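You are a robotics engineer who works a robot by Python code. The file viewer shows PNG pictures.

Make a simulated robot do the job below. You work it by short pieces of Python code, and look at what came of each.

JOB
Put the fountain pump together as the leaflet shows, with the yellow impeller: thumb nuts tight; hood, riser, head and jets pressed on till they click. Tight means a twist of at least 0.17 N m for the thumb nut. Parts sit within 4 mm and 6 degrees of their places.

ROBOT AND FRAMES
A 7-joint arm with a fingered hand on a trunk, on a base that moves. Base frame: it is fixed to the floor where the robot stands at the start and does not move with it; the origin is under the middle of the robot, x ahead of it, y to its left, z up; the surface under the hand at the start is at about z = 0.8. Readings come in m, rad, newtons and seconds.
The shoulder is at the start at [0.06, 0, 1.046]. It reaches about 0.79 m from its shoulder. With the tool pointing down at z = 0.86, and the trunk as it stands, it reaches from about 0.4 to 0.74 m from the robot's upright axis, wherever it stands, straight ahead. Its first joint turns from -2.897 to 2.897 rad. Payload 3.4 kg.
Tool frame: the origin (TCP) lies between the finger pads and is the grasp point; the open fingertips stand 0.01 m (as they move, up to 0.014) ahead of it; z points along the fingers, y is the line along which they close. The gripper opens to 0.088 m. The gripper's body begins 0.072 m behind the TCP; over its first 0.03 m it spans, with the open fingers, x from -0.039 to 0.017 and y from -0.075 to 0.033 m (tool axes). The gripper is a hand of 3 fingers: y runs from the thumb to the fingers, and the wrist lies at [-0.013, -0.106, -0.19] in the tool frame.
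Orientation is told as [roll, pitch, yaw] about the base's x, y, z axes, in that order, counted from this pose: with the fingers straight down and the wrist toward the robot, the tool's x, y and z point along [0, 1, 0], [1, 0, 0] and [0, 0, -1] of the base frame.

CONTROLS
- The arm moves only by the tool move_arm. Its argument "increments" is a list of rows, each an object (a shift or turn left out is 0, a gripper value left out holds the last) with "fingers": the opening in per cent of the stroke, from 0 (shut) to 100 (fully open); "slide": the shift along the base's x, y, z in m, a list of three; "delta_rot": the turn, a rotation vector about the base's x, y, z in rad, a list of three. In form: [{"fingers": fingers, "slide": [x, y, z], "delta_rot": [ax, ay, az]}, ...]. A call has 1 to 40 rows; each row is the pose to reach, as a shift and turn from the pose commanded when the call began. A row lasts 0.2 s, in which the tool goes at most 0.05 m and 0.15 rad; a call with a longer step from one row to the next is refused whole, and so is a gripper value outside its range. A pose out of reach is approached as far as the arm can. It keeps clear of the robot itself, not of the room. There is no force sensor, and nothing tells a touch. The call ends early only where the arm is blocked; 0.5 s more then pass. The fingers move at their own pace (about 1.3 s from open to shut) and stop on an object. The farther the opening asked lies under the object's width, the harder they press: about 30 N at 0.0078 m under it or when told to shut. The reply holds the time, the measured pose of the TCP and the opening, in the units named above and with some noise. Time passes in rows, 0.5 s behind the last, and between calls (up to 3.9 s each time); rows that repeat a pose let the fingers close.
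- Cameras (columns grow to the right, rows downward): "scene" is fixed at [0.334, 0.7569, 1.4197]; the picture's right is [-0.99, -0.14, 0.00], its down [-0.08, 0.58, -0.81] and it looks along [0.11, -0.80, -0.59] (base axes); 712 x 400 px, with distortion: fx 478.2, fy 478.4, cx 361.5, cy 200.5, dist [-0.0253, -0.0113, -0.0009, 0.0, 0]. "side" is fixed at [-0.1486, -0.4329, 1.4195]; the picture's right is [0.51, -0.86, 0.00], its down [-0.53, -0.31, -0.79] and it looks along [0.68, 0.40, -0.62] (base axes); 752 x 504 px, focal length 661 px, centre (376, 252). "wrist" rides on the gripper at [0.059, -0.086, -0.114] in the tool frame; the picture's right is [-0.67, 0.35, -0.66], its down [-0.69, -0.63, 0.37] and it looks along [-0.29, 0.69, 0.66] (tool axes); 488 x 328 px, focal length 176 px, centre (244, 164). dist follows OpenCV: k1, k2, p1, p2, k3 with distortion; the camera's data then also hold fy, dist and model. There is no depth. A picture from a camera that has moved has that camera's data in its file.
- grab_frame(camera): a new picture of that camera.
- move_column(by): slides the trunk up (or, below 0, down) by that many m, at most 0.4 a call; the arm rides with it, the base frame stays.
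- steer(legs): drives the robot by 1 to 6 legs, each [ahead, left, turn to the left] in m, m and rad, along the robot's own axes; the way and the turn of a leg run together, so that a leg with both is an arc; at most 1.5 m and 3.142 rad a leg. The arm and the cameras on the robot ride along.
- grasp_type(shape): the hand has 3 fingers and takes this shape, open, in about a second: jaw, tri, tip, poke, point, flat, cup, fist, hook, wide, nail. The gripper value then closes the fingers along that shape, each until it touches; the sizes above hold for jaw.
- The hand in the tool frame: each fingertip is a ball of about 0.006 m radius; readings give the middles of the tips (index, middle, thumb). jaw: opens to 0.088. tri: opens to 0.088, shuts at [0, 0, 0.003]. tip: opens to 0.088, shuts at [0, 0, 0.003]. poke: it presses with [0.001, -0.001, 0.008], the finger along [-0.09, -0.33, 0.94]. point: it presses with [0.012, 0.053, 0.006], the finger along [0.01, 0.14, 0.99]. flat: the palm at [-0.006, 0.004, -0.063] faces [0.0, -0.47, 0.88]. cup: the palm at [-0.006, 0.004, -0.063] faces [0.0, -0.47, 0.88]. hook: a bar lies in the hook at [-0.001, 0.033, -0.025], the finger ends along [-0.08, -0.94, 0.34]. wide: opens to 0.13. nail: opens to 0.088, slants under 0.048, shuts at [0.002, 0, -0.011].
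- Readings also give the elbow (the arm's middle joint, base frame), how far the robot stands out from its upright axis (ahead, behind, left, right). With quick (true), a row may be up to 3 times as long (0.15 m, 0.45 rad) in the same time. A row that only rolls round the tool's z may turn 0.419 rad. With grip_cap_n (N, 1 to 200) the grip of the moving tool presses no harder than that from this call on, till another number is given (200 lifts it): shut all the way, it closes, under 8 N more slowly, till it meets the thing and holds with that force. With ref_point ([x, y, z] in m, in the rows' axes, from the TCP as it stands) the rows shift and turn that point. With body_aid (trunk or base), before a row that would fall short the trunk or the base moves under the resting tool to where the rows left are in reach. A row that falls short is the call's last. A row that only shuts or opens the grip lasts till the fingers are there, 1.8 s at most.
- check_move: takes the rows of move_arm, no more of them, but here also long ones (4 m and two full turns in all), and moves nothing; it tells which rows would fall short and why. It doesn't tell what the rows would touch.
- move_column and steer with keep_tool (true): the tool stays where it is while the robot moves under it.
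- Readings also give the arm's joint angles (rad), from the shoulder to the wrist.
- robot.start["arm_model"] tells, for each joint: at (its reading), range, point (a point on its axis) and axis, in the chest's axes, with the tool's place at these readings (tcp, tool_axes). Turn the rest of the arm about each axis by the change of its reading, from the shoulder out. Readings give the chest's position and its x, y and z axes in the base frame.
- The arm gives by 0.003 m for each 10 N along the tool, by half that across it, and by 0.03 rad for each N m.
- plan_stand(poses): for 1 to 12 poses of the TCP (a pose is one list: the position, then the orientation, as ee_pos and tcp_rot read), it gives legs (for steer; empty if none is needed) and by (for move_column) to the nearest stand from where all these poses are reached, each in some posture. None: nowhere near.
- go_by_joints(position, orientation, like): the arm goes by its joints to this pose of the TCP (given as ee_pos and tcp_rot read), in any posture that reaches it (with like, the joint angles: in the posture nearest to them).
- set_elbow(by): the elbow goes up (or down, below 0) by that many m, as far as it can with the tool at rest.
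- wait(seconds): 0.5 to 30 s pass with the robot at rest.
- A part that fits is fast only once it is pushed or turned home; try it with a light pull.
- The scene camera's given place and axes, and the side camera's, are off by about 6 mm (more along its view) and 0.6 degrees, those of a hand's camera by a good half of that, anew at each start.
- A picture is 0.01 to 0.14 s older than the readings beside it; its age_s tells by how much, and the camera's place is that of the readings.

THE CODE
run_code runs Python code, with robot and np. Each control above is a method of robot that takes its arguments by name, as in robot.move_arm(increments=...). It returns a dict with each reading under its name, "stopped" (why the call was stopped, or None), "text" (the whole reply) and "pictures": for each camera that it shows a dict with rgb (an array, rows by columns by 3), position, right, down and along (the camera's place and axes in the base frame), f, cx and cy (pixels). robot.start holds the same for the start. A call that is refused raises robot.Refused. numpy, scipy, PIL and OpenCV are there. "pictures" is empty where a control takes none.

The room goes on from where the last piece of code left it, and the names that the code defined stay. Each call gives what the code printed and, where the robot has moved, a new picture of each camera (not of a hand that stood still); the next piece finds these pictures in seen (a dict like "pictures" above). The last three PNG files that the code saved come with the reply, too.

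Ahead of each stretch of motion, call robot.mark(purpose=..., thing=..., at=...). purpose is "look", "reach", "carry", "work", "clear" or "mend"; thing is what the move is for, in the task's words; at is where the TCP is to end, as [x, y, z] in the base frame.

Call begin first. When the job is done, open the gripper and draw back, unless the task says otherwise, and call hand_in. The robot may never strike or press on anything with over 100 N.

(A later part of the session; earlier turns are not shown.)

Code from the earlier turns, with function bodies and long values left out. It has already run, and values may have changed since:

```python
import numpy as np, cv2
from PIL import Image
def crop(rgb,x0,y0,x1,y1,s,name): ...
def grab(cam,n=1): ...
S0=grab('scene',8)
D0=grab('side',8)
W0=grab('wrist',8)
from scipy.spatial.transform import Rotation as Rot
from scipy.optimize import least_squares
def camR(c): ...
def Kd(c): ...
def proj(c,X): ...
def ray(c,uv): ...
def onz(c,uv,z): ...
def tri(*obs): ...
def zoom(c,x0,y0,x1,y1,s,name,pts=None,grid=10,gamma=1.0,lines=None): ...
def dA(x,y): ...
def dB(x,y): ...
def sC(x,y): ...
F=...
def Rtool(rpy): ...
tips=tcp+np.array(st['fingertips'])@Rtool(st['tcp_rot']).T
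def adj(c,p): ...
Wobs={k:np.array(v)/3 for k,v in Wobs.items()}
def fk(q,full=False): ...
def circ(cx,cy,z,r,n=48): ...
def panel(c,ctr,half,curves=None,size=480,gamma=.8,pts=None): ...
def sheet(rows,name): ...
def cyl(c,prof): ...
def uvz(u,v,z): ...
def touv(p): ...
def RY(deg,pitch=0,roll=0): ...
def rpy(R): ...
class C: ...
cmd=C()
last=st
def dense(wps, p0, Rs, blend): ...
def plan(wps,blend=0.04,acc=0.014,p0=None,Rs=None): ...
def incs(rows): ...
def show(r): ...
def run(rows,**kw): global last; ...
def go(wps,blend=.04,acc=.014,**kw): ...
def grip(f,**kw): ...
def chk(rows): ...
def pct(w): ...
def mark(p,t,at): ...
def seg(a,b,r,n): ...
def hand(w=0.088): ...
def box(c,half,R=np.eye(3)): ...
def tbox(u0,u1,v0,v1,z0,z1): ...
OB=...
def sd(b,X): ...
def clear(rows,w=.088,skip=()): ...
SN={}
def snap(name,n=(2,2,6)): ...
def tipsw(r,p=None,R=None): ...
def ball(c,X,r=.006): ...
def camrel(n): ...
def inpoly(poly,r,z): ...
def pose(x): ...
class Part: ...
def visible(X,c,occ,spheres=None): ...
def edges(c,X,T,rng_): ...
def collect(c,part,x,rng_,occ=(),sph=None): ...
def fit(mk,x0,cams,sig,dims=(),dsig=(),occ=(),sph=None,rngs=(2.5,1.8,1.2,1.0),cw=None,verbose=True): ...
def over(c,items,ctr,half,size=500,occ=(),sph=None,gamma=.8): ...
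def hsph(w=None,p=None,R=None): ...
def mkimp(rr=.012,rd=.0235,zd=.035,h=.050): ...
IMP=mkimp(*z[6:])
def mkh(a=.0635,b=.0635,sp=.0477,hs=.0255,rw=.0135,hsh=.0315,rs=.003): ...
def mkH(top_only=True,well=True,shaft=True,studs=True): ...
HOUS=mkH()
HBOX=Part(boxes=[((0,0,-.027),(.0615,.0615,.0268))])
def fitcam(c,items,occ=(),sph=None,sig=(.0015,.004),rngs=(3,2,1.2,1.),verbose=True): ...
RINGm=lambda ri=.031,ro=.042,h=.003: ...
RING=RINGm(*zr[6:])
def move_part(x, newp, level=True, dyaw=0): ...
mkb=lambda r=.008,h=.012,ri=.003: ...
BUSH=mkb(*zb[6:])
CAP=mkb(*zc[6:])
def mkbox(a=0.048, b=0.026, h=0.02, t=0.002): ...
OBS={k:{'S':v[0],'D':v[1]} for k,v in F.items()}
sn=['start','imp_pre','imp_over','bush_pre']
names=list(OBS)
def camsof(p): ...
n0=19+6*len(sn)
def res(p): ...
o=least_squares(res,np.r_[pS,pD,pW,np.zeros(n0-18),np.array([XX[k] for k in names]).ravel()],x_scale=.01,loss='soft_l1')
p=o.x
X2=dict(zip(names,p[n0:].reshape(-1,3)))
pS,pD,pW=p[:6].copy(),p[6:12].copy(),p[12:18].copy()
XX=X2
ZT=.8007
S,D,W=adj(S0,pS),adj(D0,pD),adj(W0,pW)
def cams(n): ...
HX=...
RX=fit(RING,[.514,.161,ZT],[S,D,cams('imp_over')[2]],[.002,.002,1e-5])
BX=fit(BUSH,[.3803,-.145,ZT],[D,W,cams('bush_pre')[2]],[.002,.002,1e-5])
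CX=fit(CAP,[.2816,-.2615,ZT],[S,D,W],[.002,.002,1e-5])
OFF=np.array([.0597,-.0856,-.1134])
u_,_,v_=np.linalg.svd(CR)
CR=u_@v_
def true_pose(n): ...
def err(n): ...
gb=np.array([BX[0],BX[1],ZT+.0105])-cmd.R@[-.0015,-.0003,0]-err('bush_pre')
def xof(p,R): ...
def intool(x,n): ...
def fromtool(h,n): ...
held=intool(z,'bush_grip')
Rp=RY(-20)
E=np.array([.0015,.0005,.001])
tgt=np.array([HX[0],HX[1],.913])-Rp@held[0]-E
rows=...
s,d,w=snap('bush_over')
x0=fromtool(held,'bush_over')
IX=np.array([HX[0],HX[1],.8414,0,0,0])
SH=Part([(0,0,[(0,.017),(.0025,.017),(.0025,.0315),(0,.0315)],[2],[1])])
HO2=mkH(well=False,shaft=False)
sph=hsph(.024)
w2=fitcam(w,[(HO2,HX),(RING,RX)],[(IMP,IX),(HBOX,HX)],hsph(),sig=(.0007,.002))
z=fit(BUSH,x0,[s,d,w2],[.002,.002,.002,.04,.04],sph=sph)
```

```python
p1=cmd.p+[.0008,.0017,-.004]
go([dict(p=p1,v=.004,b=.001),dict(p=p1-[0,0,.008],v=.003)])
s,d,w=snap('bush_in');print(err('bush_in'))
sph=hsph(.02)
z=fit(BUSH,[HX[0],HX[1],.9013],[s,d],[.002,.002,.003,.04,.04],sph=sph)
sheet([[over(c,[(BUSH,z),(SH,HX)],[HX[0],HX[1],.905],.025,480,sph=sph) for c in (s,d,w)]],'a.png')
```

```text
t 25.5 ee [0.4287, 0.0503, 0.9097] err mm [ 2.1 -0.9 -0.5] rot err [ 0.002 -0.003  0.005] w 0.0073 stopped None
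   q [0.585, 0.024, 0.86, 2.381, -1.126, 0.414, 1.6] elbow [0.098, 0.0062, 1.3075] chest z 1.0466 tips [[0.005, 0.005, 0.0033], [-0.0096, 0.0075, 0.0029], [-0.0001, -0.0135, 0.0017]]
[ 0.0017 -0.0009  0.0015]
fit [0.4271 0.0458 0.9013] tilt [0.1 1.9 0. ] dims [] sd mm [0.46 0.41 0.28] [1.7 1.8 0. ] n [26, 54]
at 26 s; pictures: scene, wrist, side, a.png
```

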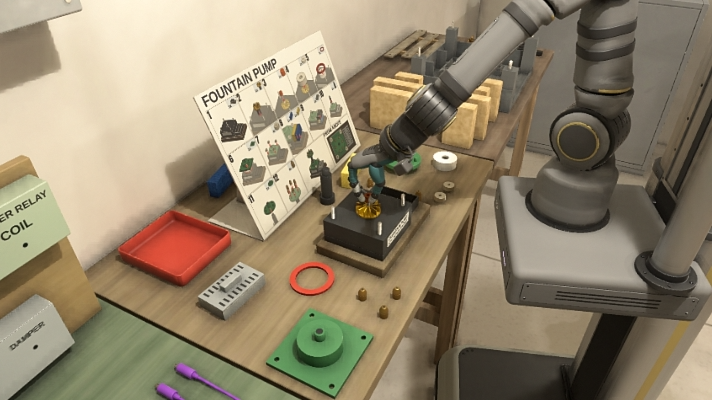

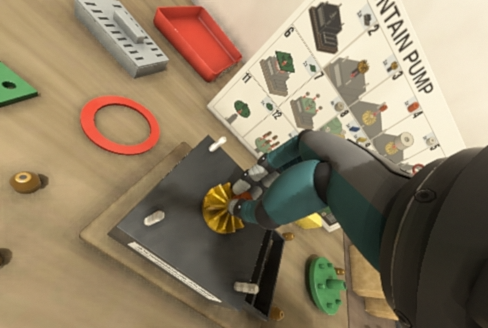

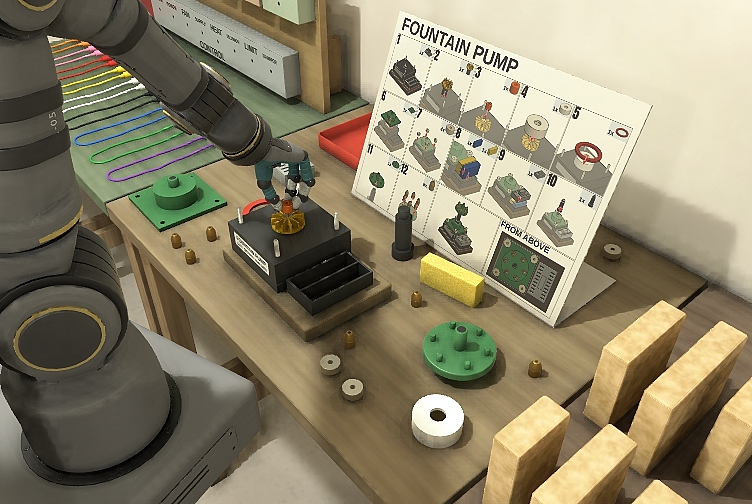

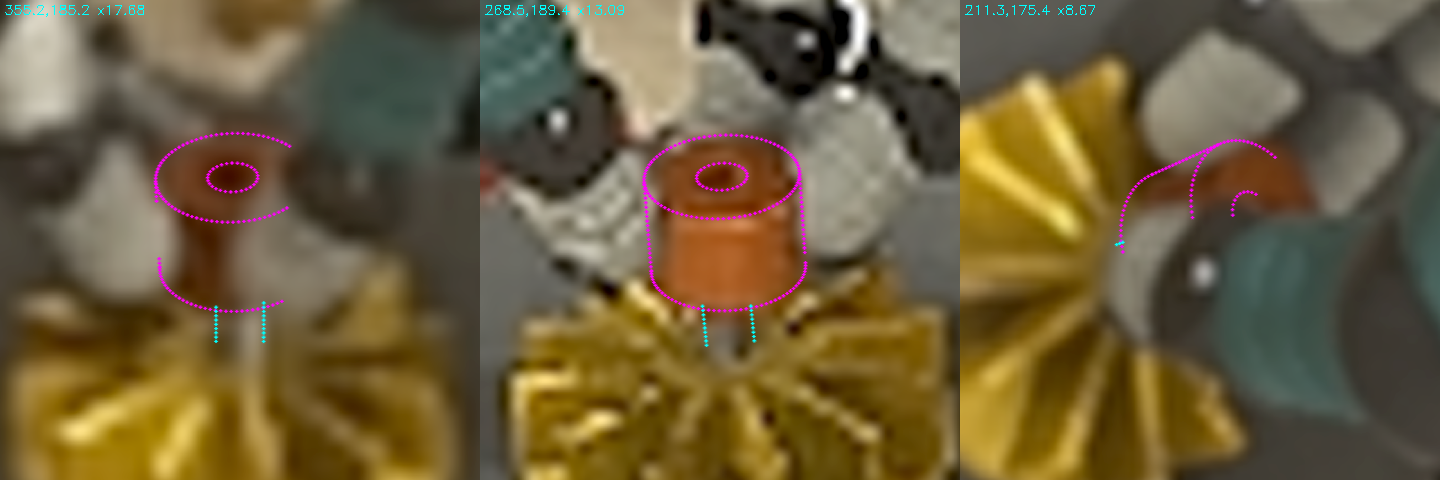

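```python
go([dict(p=cmd.p-[0,0,.0082],v=.004)])
mark('clear','orange bush',cmd.p+[0,0,.04])
grip(pct(.032))
OB['head']=box([.3838,-.2394,.815],[.036,.036,.012]); 
Rc=RY(-12); gc=np.array([CX[0],CX[1],ZT+.016])-Rc@[-.0015,-.0005,0]
rows=plan([dict(p=cmd.p+[0,0,.04],v=.025,b=.02),dict(p=[.31,-.2,.925],R=Rc,f=pct(.074),b=.08),dict(p=gc+[0,0,.035],v=.03)])
print(len(rows),clear(rows[3:]+[(gc,Rc,None)],.074),chk(rows+[(gc,Rc,None)]))
mark('reach','white cap',gc)
run(rows)
s,d,w=snap('cap_pre');print(err('cap_pre'))
z=fit(BUSH,[HX[0],HX[1],.8925],[s,d],[.001,.001,.003,.02,.02])
sheet([[over(c,[(BUSH,z)],[HX[0],HX[1],.895],.03,480) for c in (s,d)]+[over(w,[(CAP,CX)],CX[:3]+[0,0,.02],.06,480)]],'a.png')
```

```text
t 26.5 ee [0.4286, 0.0506, 0.902] err mm [ 2.  -0.6  0. ] rot err [ 0.002 -0.003  0.005] w 0.0076 stopped None
   q [0.571, 0.063, 0.853, 2.386, -1.227, 0.426, 1.693] elbow [0.1063, 0.0047, 1.3035] chest z 1.0466 tips [[0.005, 0.005, 0.0033], [-0.0096, 0.0075, 0.0029], [0.0006, -0.0132, 0.0016]]
t 27.8 ee [0.4284, 0.0507, 0.902] err mm [ 1.8 -0.5  0. ] rot err [ 0.002 -0.003  0.005] w 0.0305 stopped None
   q [0.571, 0.063, 0.853, 2.386, -1.227, 0.426, 1.695] elbow [0.1063, 0.0047, 1.3035] chest z 1.0466 tips [[0.0045, 0.0222, 0.0028], [-0.0101, 0.0226, 0.0033], [-0.0001, -0.0226, 0.0036]]
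13 {'blocks': (np.float64(0.025), 10), 'studs': (np.float64(0.027), 0), 'head': (np.float64(0.015), 10)} would fall short: row 5, 6, 7, 8, 9, 10, 11 (row 5: joint 4 at its end (1 is at the shoulder); short by 0.012 m and 0.0 rad; another posture of the arm reaches the last pose; with body_aid the robot looks for a place from which the rows are in reach)
fingertips at the last pose, as now bent (base frame): [[0.306, -0.26, 0.814], [0.303, -0.274, 0.813], [0.261, -0.255, 0.814]]
t 29.4 ee [0.3808, -0.0526, 0.9363] err mm [ 98.3 207.6  84.6] rot err [ 0.004 -0.    -0.087] w 0.0753 stopped None
   q [0.274, -0.271, 0.108, 2.562, -0.241, 0.215, 0.356] elbow [0.0262, 0.0128, 1.3054] chest z 1.0466 tips [[0.0049, 0.0429, 0.0034], [-0.0101, 0.0426, 0.0043], [-0.0001, -0.0445, 0.0026]]
[0.0987 0.2085 0.0846]
fit [0.4269 0.0462 0.8917] tilt [-0.   0.1 -0. ] dims [] sd mm [0.3  0.29 0.23] [1. 1. 0.] n [42, 56]
at 29 s; pictures: scene, wrist, side, a.png
```

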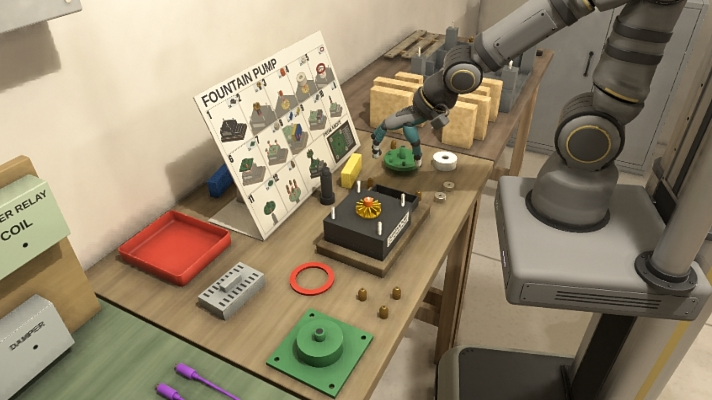

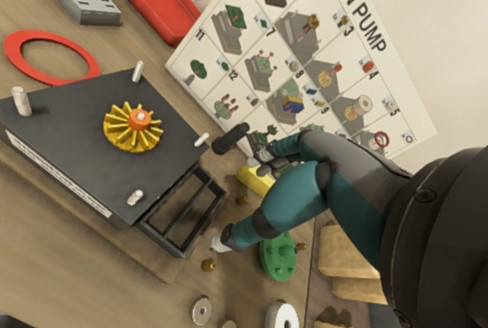

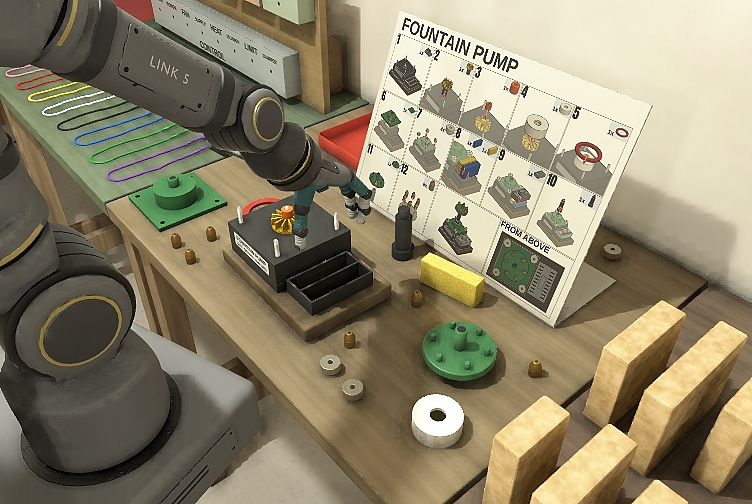

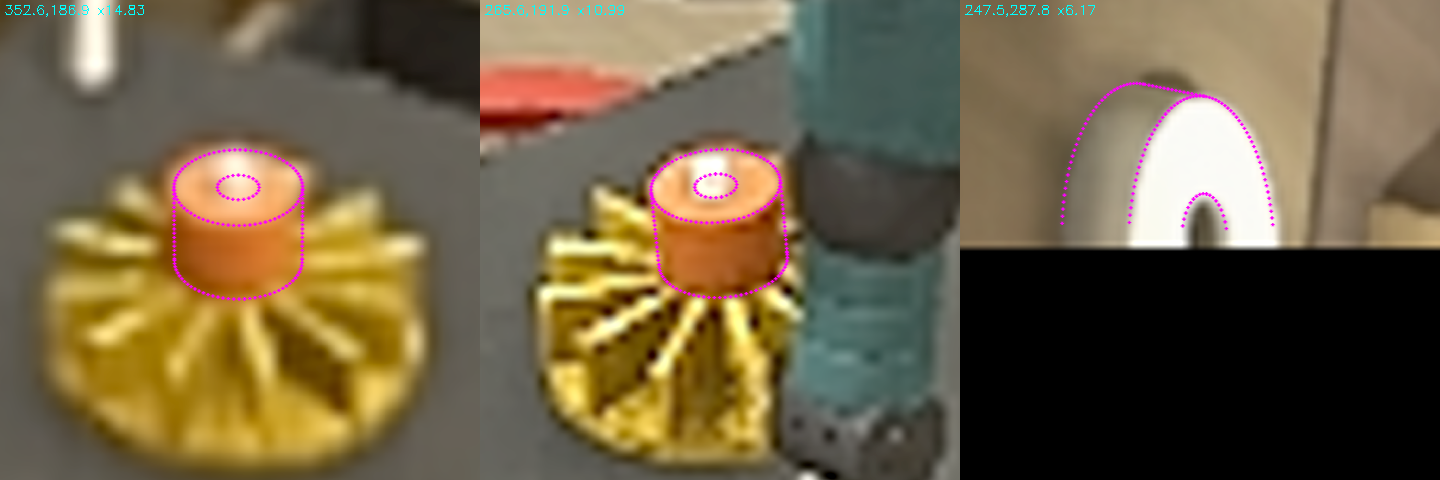

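```python
print(last['text'])
def resync(n=None):
    if n: p,R=true_pose(n)
    else: p,R=np.array(last['ee_pos']),Rtool(last['tcp_rot'])
    cmd.p,cmd.R=p.copy(),R.copy()
# where does the controller think it is?
t=robot.check_move(increments=[{'slide':[0,0,0]}]);print(t['text'])
resync('cap_pre'); print(cmd.p,rpy(cmd.R),tipsw(last,cmd.p,cmd.R))
def ok(rows):
    t=chk(rows)
    if not t.startswith('every row'): print(t); return False
    return True
def wristd(rows):
    sh=np.array(last['chest position'])+np.array(last['chest axes'])[0]*.0605
    d=[np.linalg.norm(p+R@[-.013,-.106,-.19]-sh) for p,R,_ in rows]; return round(min(d),3),round(max(d),3)
Rc=RY(5); gc=np.array([CX[0],CX[1],ZT+.016])-Rc@[-.0015,-.0005,0]
rows=plan([dict(p=[.345,-.2,.915],R=Rc,b=.08),dict(p=gc+[0,0,.035],v=.03)])
print(len(rows),clear(rows[1:]+[(gc,Rc,None)],.074),wristd(rows),ok(rows+[(gc,Rc,None)]))
```

```text
t: 29.4
ee_pos: [0.3808, -0.0526, 0.9363]
tcp_rot: [0.004, 0.001, -0.296]
gripper_width: 0.0753
shape: jaw
fingertips: [[0.0049, 0.0429, 0.0034], [-0.0101, 0.0426, 0.0043], [-0.0001, -0.0445, 0.0026]]
joint angles: [0.274, -0.271, 0.108, 2.562, -0.241, 0.215, 0.356]
elbow: [0.0262, 0.0128, 1.3054]
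out of reach, approached as far as the arm can: row 5 (row 5: joint 4 at its end (1 is at the shoulder); short by 0.012 m and 0.0 rad)
joints allow a turn about the tool's z of: [3.665, 0.0]
trunk travel left (down, up): [-0.519, 0.071]
robot x, y, heading: [-0.0, -0.0012, -0.005]
stands out: [0.44, 0.245, 0.239, 0.237]
chest position: [-0.0008, 0.001, 1.0466]
chest axes: [[1.0, 0.0001, 0.0006], [-0.0001, 1.0, -0.0006], [-0.0006, 0.0006, 1.0]]
every row is in reach
fingertips at the last pose, as now bent (base frame): [[0.423, -0.06, 0.933], [0.419, -0.074, 0.932], [0.339, -0.04, 0.933]]
[ 0.3812 -0.0518  0.9363] [ 0.004   0.0018 -0.298 ] [[ 0.4236 -0.0597  0.9328]
 [ 0.4189 -0.0739  0.9319]
 [ 0.3386 -0.0388  0.9338]]
10 {'blocks': (np.float64(0.011), 9), 'head': (np.float64(0.014), 9)} (np.float64(0.232), np.float64(0.307)) True
at 29 s; pictures: scene, wrist, side
```

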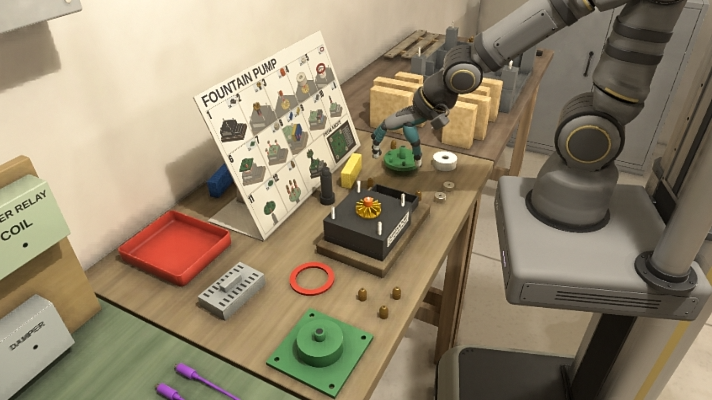

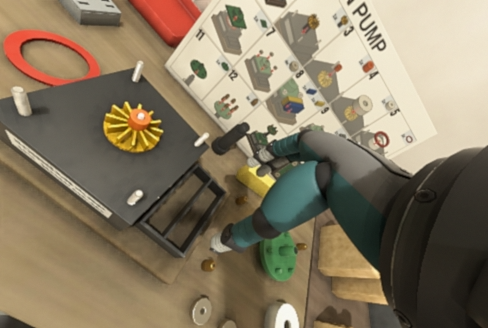

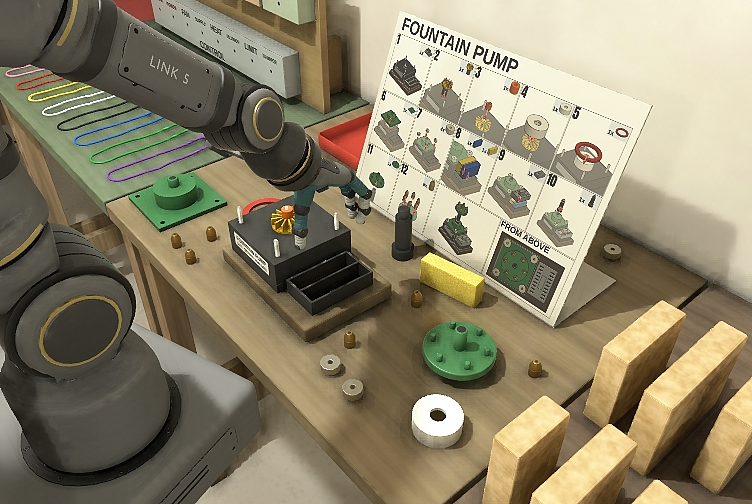

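```python
for uv in [(442,144),(469.5,149),(370.5,126),(408,134)]: print(touv(onz(S,uv,.8)))
print(touv(tri((S,(474,104.5)),(D,(494.5,437)))[0]),touv(tri((S,(444,99.5)),(D,(545.5,396.5)))[0]),touv(tri((S,(412,98)),(D,(603.5,347.5)))[0]),touv(tri((S,(371,90)),(D,(662,300)))[0]))
zoom(S0,360,60,520,160,8,'a.png');zoom(D0,470,280,752,504,4,'b.png',grid=20)
mark('reach','white cap',gc)
run(rows)
s,d,w=snap('cap_pre');print(err('cap_pre'))
sheet([[over(c,[(CAP,CX)],CX[:3]+[0,0,.02],.06,480) for c in (s,d,w)]],'c.png')
```

```text
[ 0.3913 -0.2524  0.8   ]
[ 0.3191 -0.2595  0.8   ]
[ 0.6047 -0.2597  0.8   ]
[ 0.4925 -0.2632  0.8   ]
[ 0.3192 -0.2565  0.9223] [ 0.3946 -0.2554  0.9194] [ 0.4854 -0.2531  0.9132] [ 0.6009 -0.2521  0.9122]
t 32.5 ee [0.2813, -0.261, 0.8522] err mm [-0.7 -0.9  0.5] rot err [-0.006  0.002  0.011] w 0.0753 stopped None
   q [-0.85, -0.716, -1.927, 2.271, -0.112, 0.398, -1.241] elbow [-0.0348, -0.1599, 1.2343] chest z 1.0438 tips [[0.0049, 0.0429, 0.0034], [-0.0101, 0.0426, 0.0043], [-0.0001, -0.0445, 0.0026]]
[-0.     -0.0013  0.0002]
at 32 s; pictures: scene, wrist, side, a.png, b.png, c.png
```

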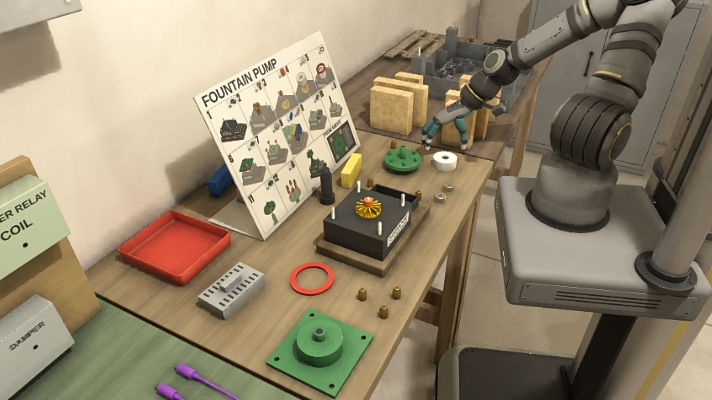

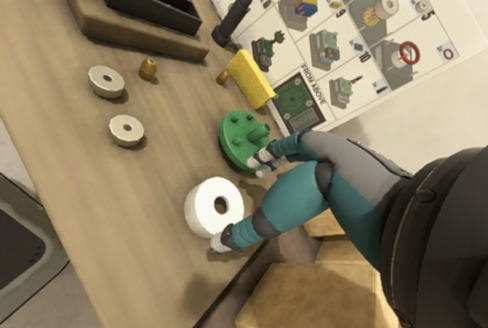

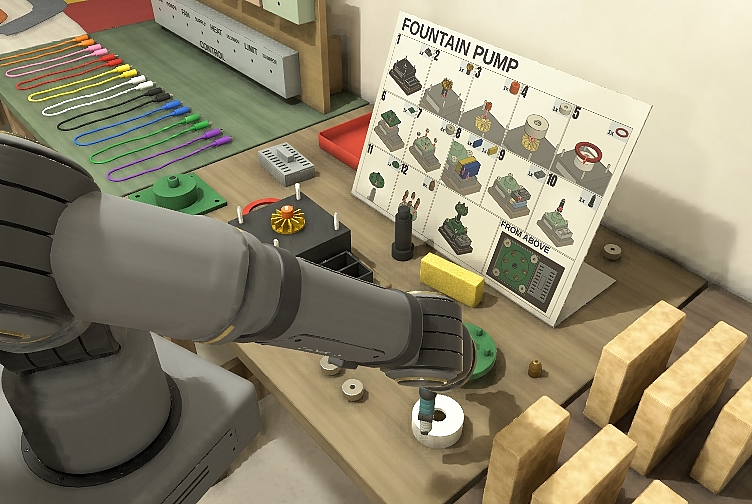

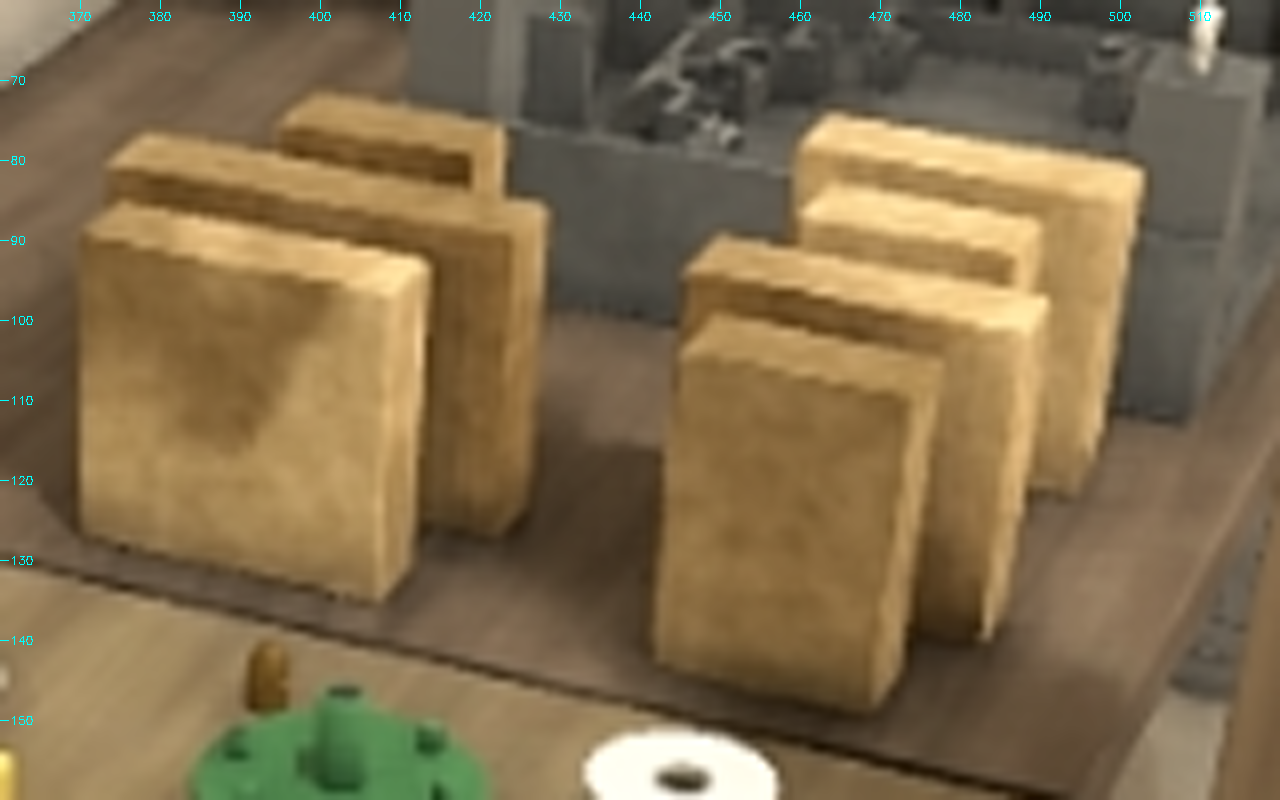

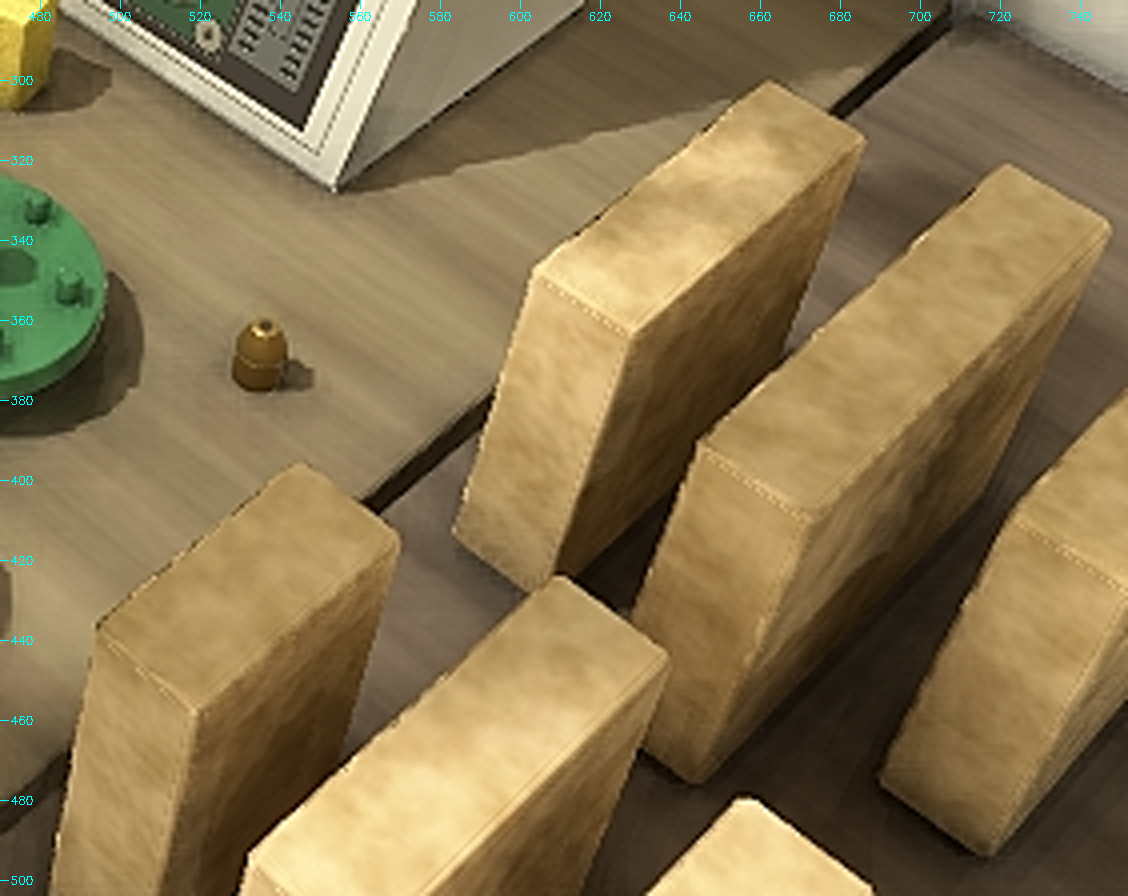

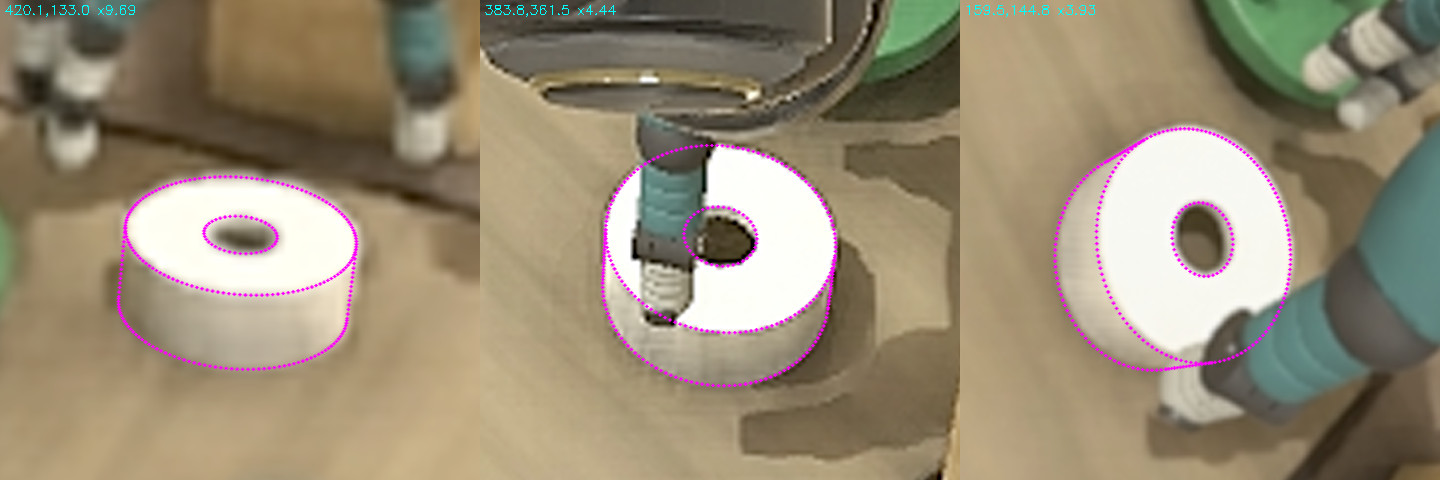

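```python
OB['blocks']=tbox(.315,.64,-.55,-.252,.8,.925)
E=err('cap_pre')
go([dict(p=gc-E+[0,0,.012],v=.02),dict(p=gc-E,v=.01)],blend=.008)
grip(0,grip_cap_n=10)
s,d,w=snap('cap_grip');print(err('cap_grip'))
z=fit(CAP,CX,[s,d,w],[.002,.002,.001,.03,.03],sph=hsph(.06))
held=intool(z,'cap_grip');print(held[0])
Rp=RY(-20); E=np.array([.0015,.0003,.001])
tgt=np.array([HX[0],HX[1],.914])-Rp@held[0]-E
rows=plan([dict(p=cmd.p+[.015,.005,.085],v=.04,b=.05),dict(p=[.405,-.12,.96],R=RY(0),b=.08),dict(p=tgt+[0,0,.02],R=Rp,b=.015),dict(p=tgt,v=.012)])
print(len(rows),clear(rows,.06),wristd(rows))
if ok(rows):
    mark('carry','white cap',tgt-[0,0,.039]); run(rows)
    s,d,w=snap('cap_over');print(err('cap_over'))
    x0=fromtool(held,'cap_over');sph=hsph(.06)
    w2=fitcam(w,[(HO2,HX),(RING,RX)],[(IMP,IX),(HBOX,HX),(CAP,x0)],sph,sig=(.0007,.002))
    z=fit(CAP,x0,[s,d,w2],[.002,.002,.002,.04,.04],sph=sph);print(x0,HX)
    sheet([[over(c,[(CAP,z),(IMP,IX)],[HX[0],HX[1],.912],.05,480,sph=sph,occ=[(HBOX,HX)]) for c in (s,d,w2)]],'a.png')
```

```text
t 33.7 ee [0.2812, -0.2591, 0.8162] err mm [-0.8 -0.4 -0.3] rot err [-0.006  0.002  0.009] w 0.0753 stopped None
   q [-0.951, -0.796, -2.061, 2.267, -0.171, 0.304, -1.257] elbow [-0.0312, -0.1797, 1.2166] chest z 1.0438 tips [[0.0049, 0.0429, 0.0034], [-0.0101, 0.0426, 0.0043], [-0.0001, -0.0445, 0.0026]]
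t 35.4 ee [0.2811, -0.2591, 0.8162] err mm [-0.9 -0.4 -0.3] rot err [-0.006  0.002  0.009] w 0.0517 stopped None
   q [-0.951, -0.796, -2.061, 2.267, -0.171, 0.304, -1.257] elbow [-0.0312, -0.1797, 1.2166] chest z 1.0438 tips [[0.0059, 0.0286, 0.004], [-0.0103, 0.0291, 0.0027], [0.0002, -0.0338, 0.0023]]
[-0.0016 -0.001   0.0009]
fit [ 0.2818 -0.2624  0.802 ] tilt [-0.1  0.3  0. ] dims [] sd mm [0.26 0.13 0.26] [0.4 0.3 0. ] n [74, 55, 135]
[-0.0027  0.0012  0.0153]
14 {'pump': (np.float64(0.044), 13), 'blocks': (np.float64(0.028), 0), 'studs': (np.float64(0.013), 13), 'head': (np.float64(0.02), 0)} (np.float64(0.27), np.float64(0.307))
t 38.9 ee [0.4264, 0.0487, 0.9285] err mm [ 1.4 -0.1  0.2] rot err [-0.002  0.003  0.006] w 0.0497 stopped None
   q [0.113, -0.045, 0.379, 2.367, -0.918, 0.429, 1.388] elbow [0.0827, 0.0102, 1.3071] chest z 1.0436 tips [[0.0048, 0.0292, 0.0023], [-0.0094, 0.0285, 0.0034], [0.0008, -0.033, 0.0031]]
[ 0.0009 -0.0001 -0.0001]
cam [ 0.  -0.1  1.3 -2.9  3.2  3. ] n 445 med px 0.19
fit [0.4264 0.046  0.913 ] tilt [  0.1   0.3 -25.3] dims [] sd mm [0.14 0.12 0.11] [0.3 0.3 0. ] n [95, 133, 140]
[ 0.4261  0.0458  0.9129  0.0034  0.0018 -0.4412] [ 0.4267  0.0462  0.8746 -0.      0.     -0.3587]
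at 39 s; pictures: scene, wrist, side, a.png
```

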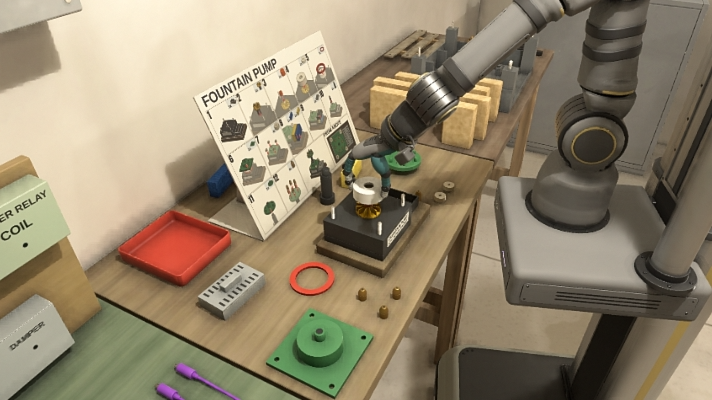

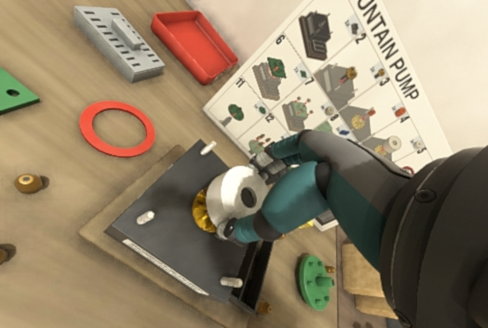

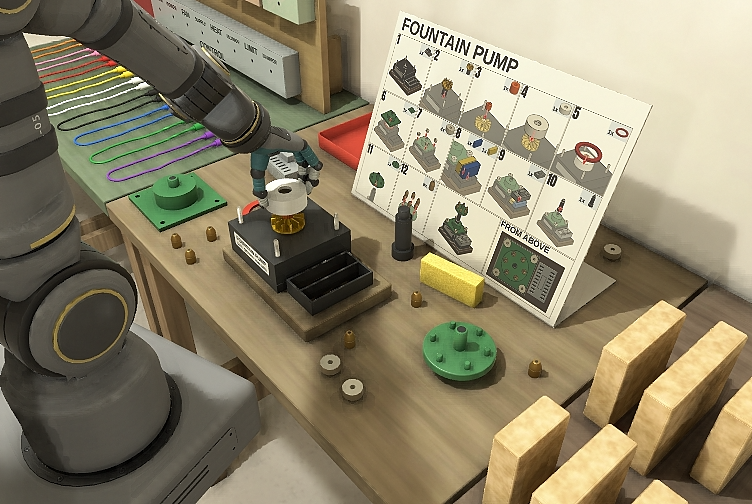

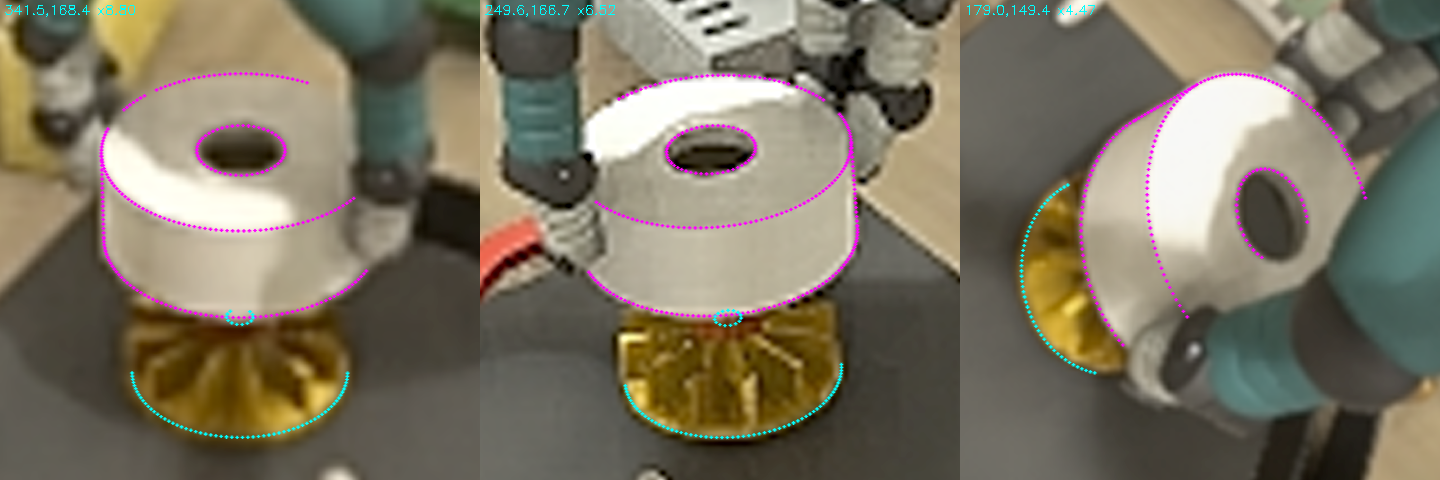

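```python
p1,R1=move_part(z,[HX[0],HX[1],.8748],level=False)
go([dict(p=np.r_[p1[:2],cmd.p[2]-.012],v=.008,b=.004),dict(p=p1,v=.006)])
s,d,w=snap('cap_dn');print(err('cap_dn'));sph=hsph(.06)
z=fit(CAP,[HX[0],HX[1],.875],[s,d],[.002,.002,.002,.04,.04],sph=sph)
sheet([[over(c,[(CAP,z)],[HX[0],HX[1],.89],.05,480,sph=sph) for c in (s,d,w)]],'a.png')
```

```text
t 41.2 ee [0.4261, 0.049, 0.8912] err mm [0.8 0.  1.1] rot err [-0.002  0.002  0.006] w 0.0494 stopped None
   q [0.103, 0.075, 0.377, 2.4, -1.279, 0.398, 1.754] elbow [0.1134, 0.0055, 1.3036] chest z 1.0437 tips [[0.0053, 0.0285, 0.0033], [-0.0102, 0.0291, 0.0033], [0.0008, -0.033, 0.0031]]
[0.0005 0.0007 0.0013]
fit [0.4252 0.0462 0.8755] tilt [0.  0.3 0. ] dims [] sd mm [0.23 0.23 0.14] [0.4 0.5 0. ] n [93, 128]
at 41 s; pictures: scene, wrist, side, a.png
```

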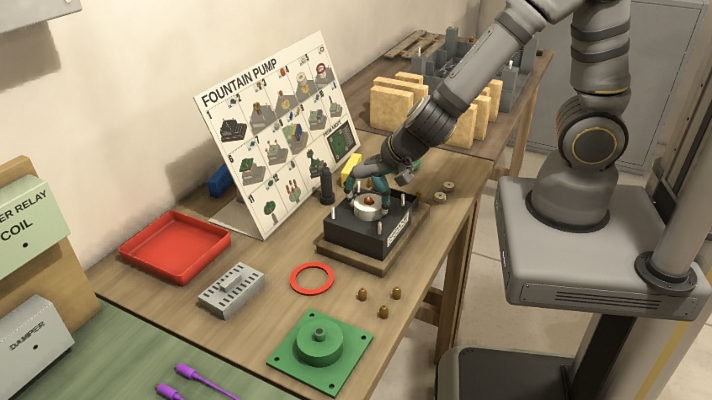

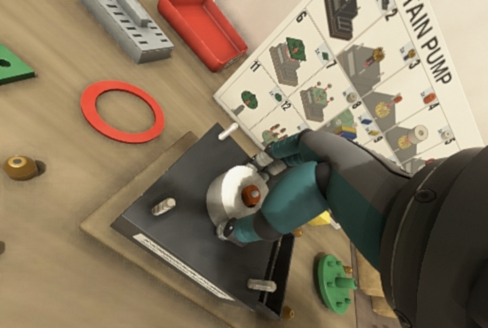

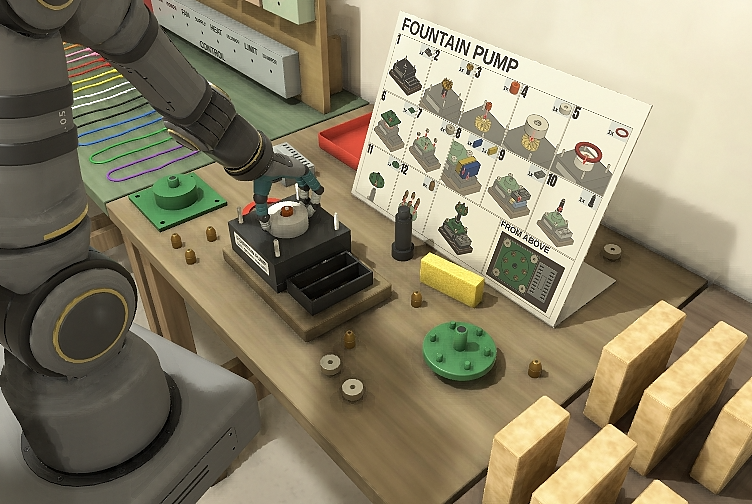

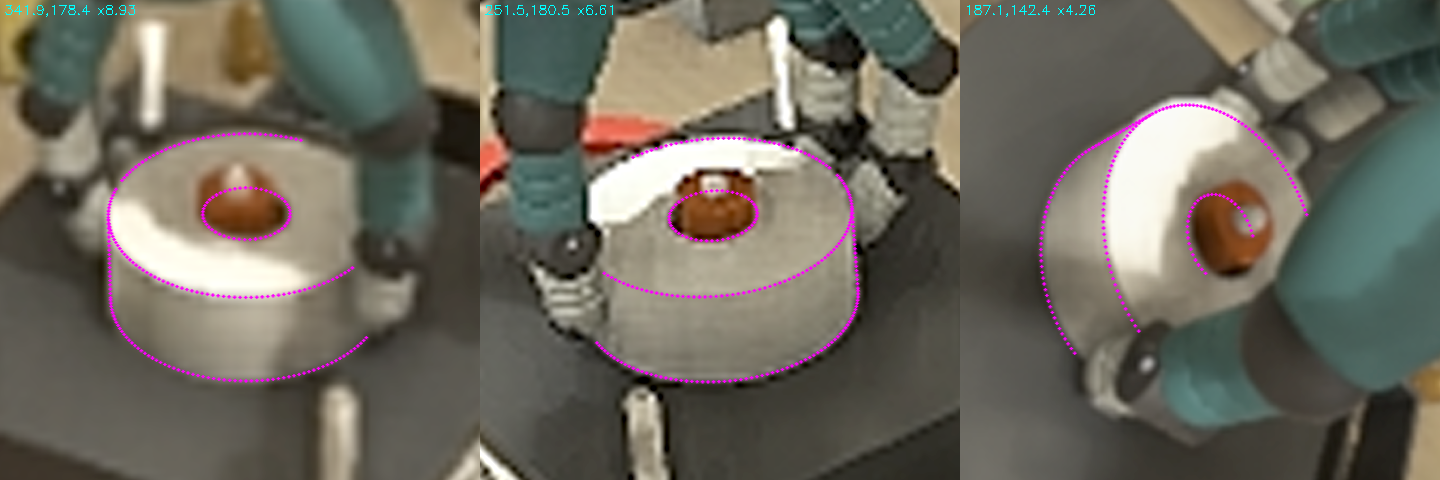

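```python
run([(cmd.p+[.0012,0,-.0012],cmd.R,None)])
mark('clear','white cap',cmd.p+[0,0,.04])
grip(pct(.074))
Rr=RY(-20); gr=np.array([RX[0],RX[1],ZT+.0085])-Rr@[-.001,-.0003,0]
rows=plan([dict(p=cmd.p+[0,0,.045],v=.025,b=.02),dict(p=gr+[-.01,-.015,.115],R=Rr,f=100,b=.06),dict(p=gr+[0,0,.02],v=.035)])
print(len(rows),clear(rows[2:]+[(gr,Rr,None)],.088),wristd(rows))
if ok(rows):
    mark('reach','red ring',gr); run(rows)
    s,d,w=snap('ring_pre');print(err('ring_pre'))
    zc=fit(CAP,[HX[0],HX[1],.875],[s,d],[.002,.002,.002,.04,.04])
    p_,R_=true_pose('ring_pre');T=tipsw(last,p_,R_)
    z=fit(RING,RX,[w],[.002,.002,1e-5],sph=hsph(.088));print((z[:3]-p_)@R_)
    sheet([[panel(c,RX[:3]+[0,0,.012],.07,cyl(RX,[(.04,ZT+.0035),(.0295,ZT+.0035)])+[ball(c,x) for x in T],size=700) for c in (s,w)]],'a.png')
```

```text
t 41.5 ee [0.4263, 0.0489, 0.8911] err mm [-0.2 -0.1  2.2] rot err [-0.002  0.002  0.006] w 0.0492 stopped None
   q [0.103, 0.077, 0.377, 2.398, -1.279, 0.398, 1.756] elbow [0.1129, 0.0072, 1.3013] chest z 1.0437 tips [[0.0053, 0.0285, 0.0033], [-0.0102, 0.0291, 0.0033], [0.0005, -0.0329, 0.0033]]
t 42.8 ee [0.4273, 0.0501, 0.8876] err mm [ 0.8  1.1 -1.3] rot err [-0.004  0.004  0.006] w 0.0754 stopped None
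   q [0.101, 0.086, 0.375, 2.398, -1.3, 0.398, 1.775] elbow [0.1133, 0.0058, 1.302] chest z 1.0436 tips [[0.0059, 0.0428, 0.0025], [-0.0083, 0.0425, 0.0029], [0.0006, -0.0438, 0.0029]]
10 {'pump': (np.float64(0.038), 8), 'studs': (np.float64(0.015), 1)} (np.float64(0.275), np.float64(0.396))
t 45.3 ee [0.5158, 0.1626, 0.8285] err mm [ 1.4  0.6 -0.7] rot err [-0.003  0.005  0.004] w 0.0824 stopped None
   q [-0.209, 0.634, 0.323, 1.857, -1.365, 0.637, 1.918] elbow [0.2352, 0.049, 1.2343] chest z 1.0436 tips [[0.006, 0.049, 0.0025], [-0.0085, 0.0501, 0.0032], [-0.0005, -0.0501, 0.0005]]
[ 0.0003  0.0002 -0.0007]
fit [0.426  0.0456 0.8752] tilt [-0.1  0.4 -0. ] dims [] sd mm [0.28 0.26 0.24] [0.4 0.4 0. ] n [54, 169]
fit [0.5141 0.16   0.8007] tilt [-0.  0. -0.] dims [] sd mm [0.09 0.09 0.01] [0. 0. 0.] n [190]
[-0.0022  0.0002  0.0278]
at 45 s; pictures: scene, wrist, side, a.png
```

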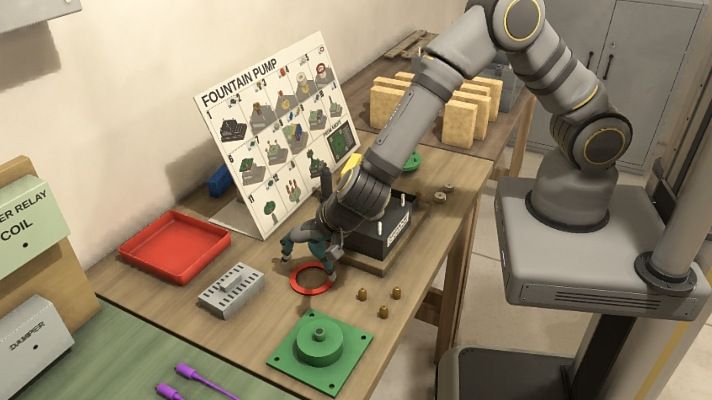

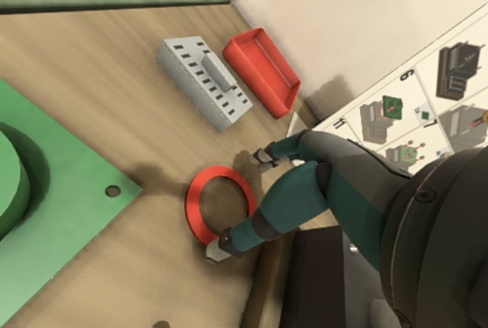

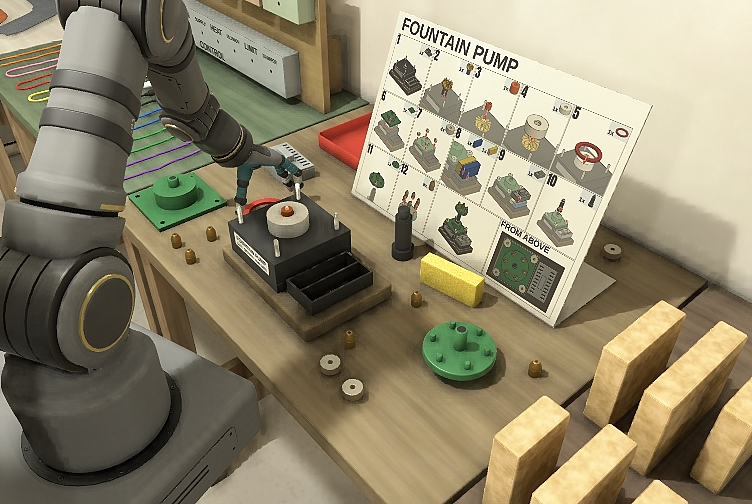

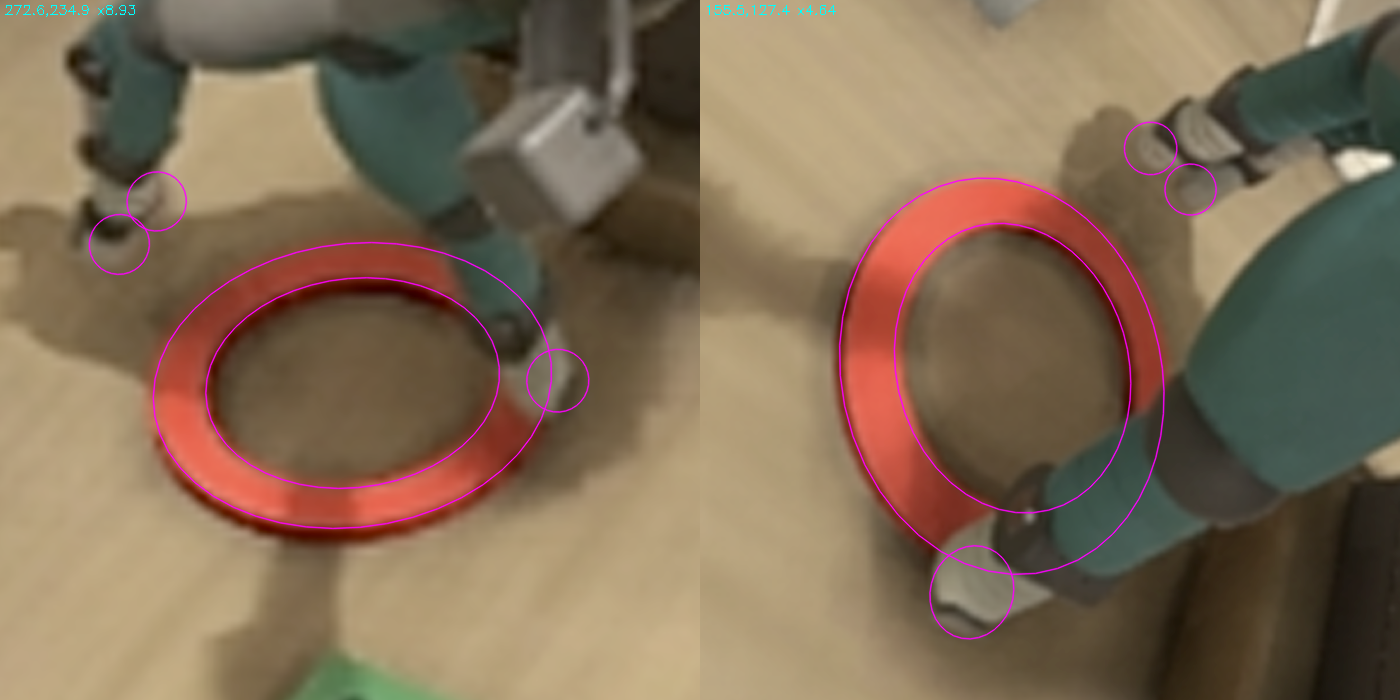

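```python
a=zoom(W0,195,130,315,275,6,None);b=zoom(w,195,130,315,275,6,None)
Image.fromarray(np.hstack([a,b])).save('a.png')
sheet([[panel(c,RX[:3]+[0,0,.03],.065,[ball(c,x) for x in T],size=700,gamma=.6) for c in (s,d)]],'b.png')
print(last['text'])
```

```text
t: 45.3
ee_pos: [0.5158, 0.1626, 0.8285]
tcp_rot: [-0.005, 0.004, -0.345]
gripper_width: 0.0824
shape: jaw
fingertips: [[0.006, 0.049, 0.0025], [-0.0085, 0.0501, 0.0032], [-0.0005, -0.0501, 0.0005]]
joint angles: [-0.209, 0.634, 0.323, 1.857, -1.365, 0.637, 1.918]
elbow: [0.2352, 0.049, 1.2343]
joints allow a turn about the tool's z of: [1.92, -2.967]
trunk travel left (down, up): [-0.519, 0.071]
robot x, y, heading: [-0.0, -0.0012, -0.005]
stands out: [0.574, 0.245, 0.273, 0.237]
chest position: [0.0002, 0.0019, 1.0436]
chest axes: [[1.0, 0.0, 0.0001], [0.0, 1.0, -0.0009], [-0.0001, 0.0009, 1.0]]
at 45 s; pictures: a.png, b.png
```

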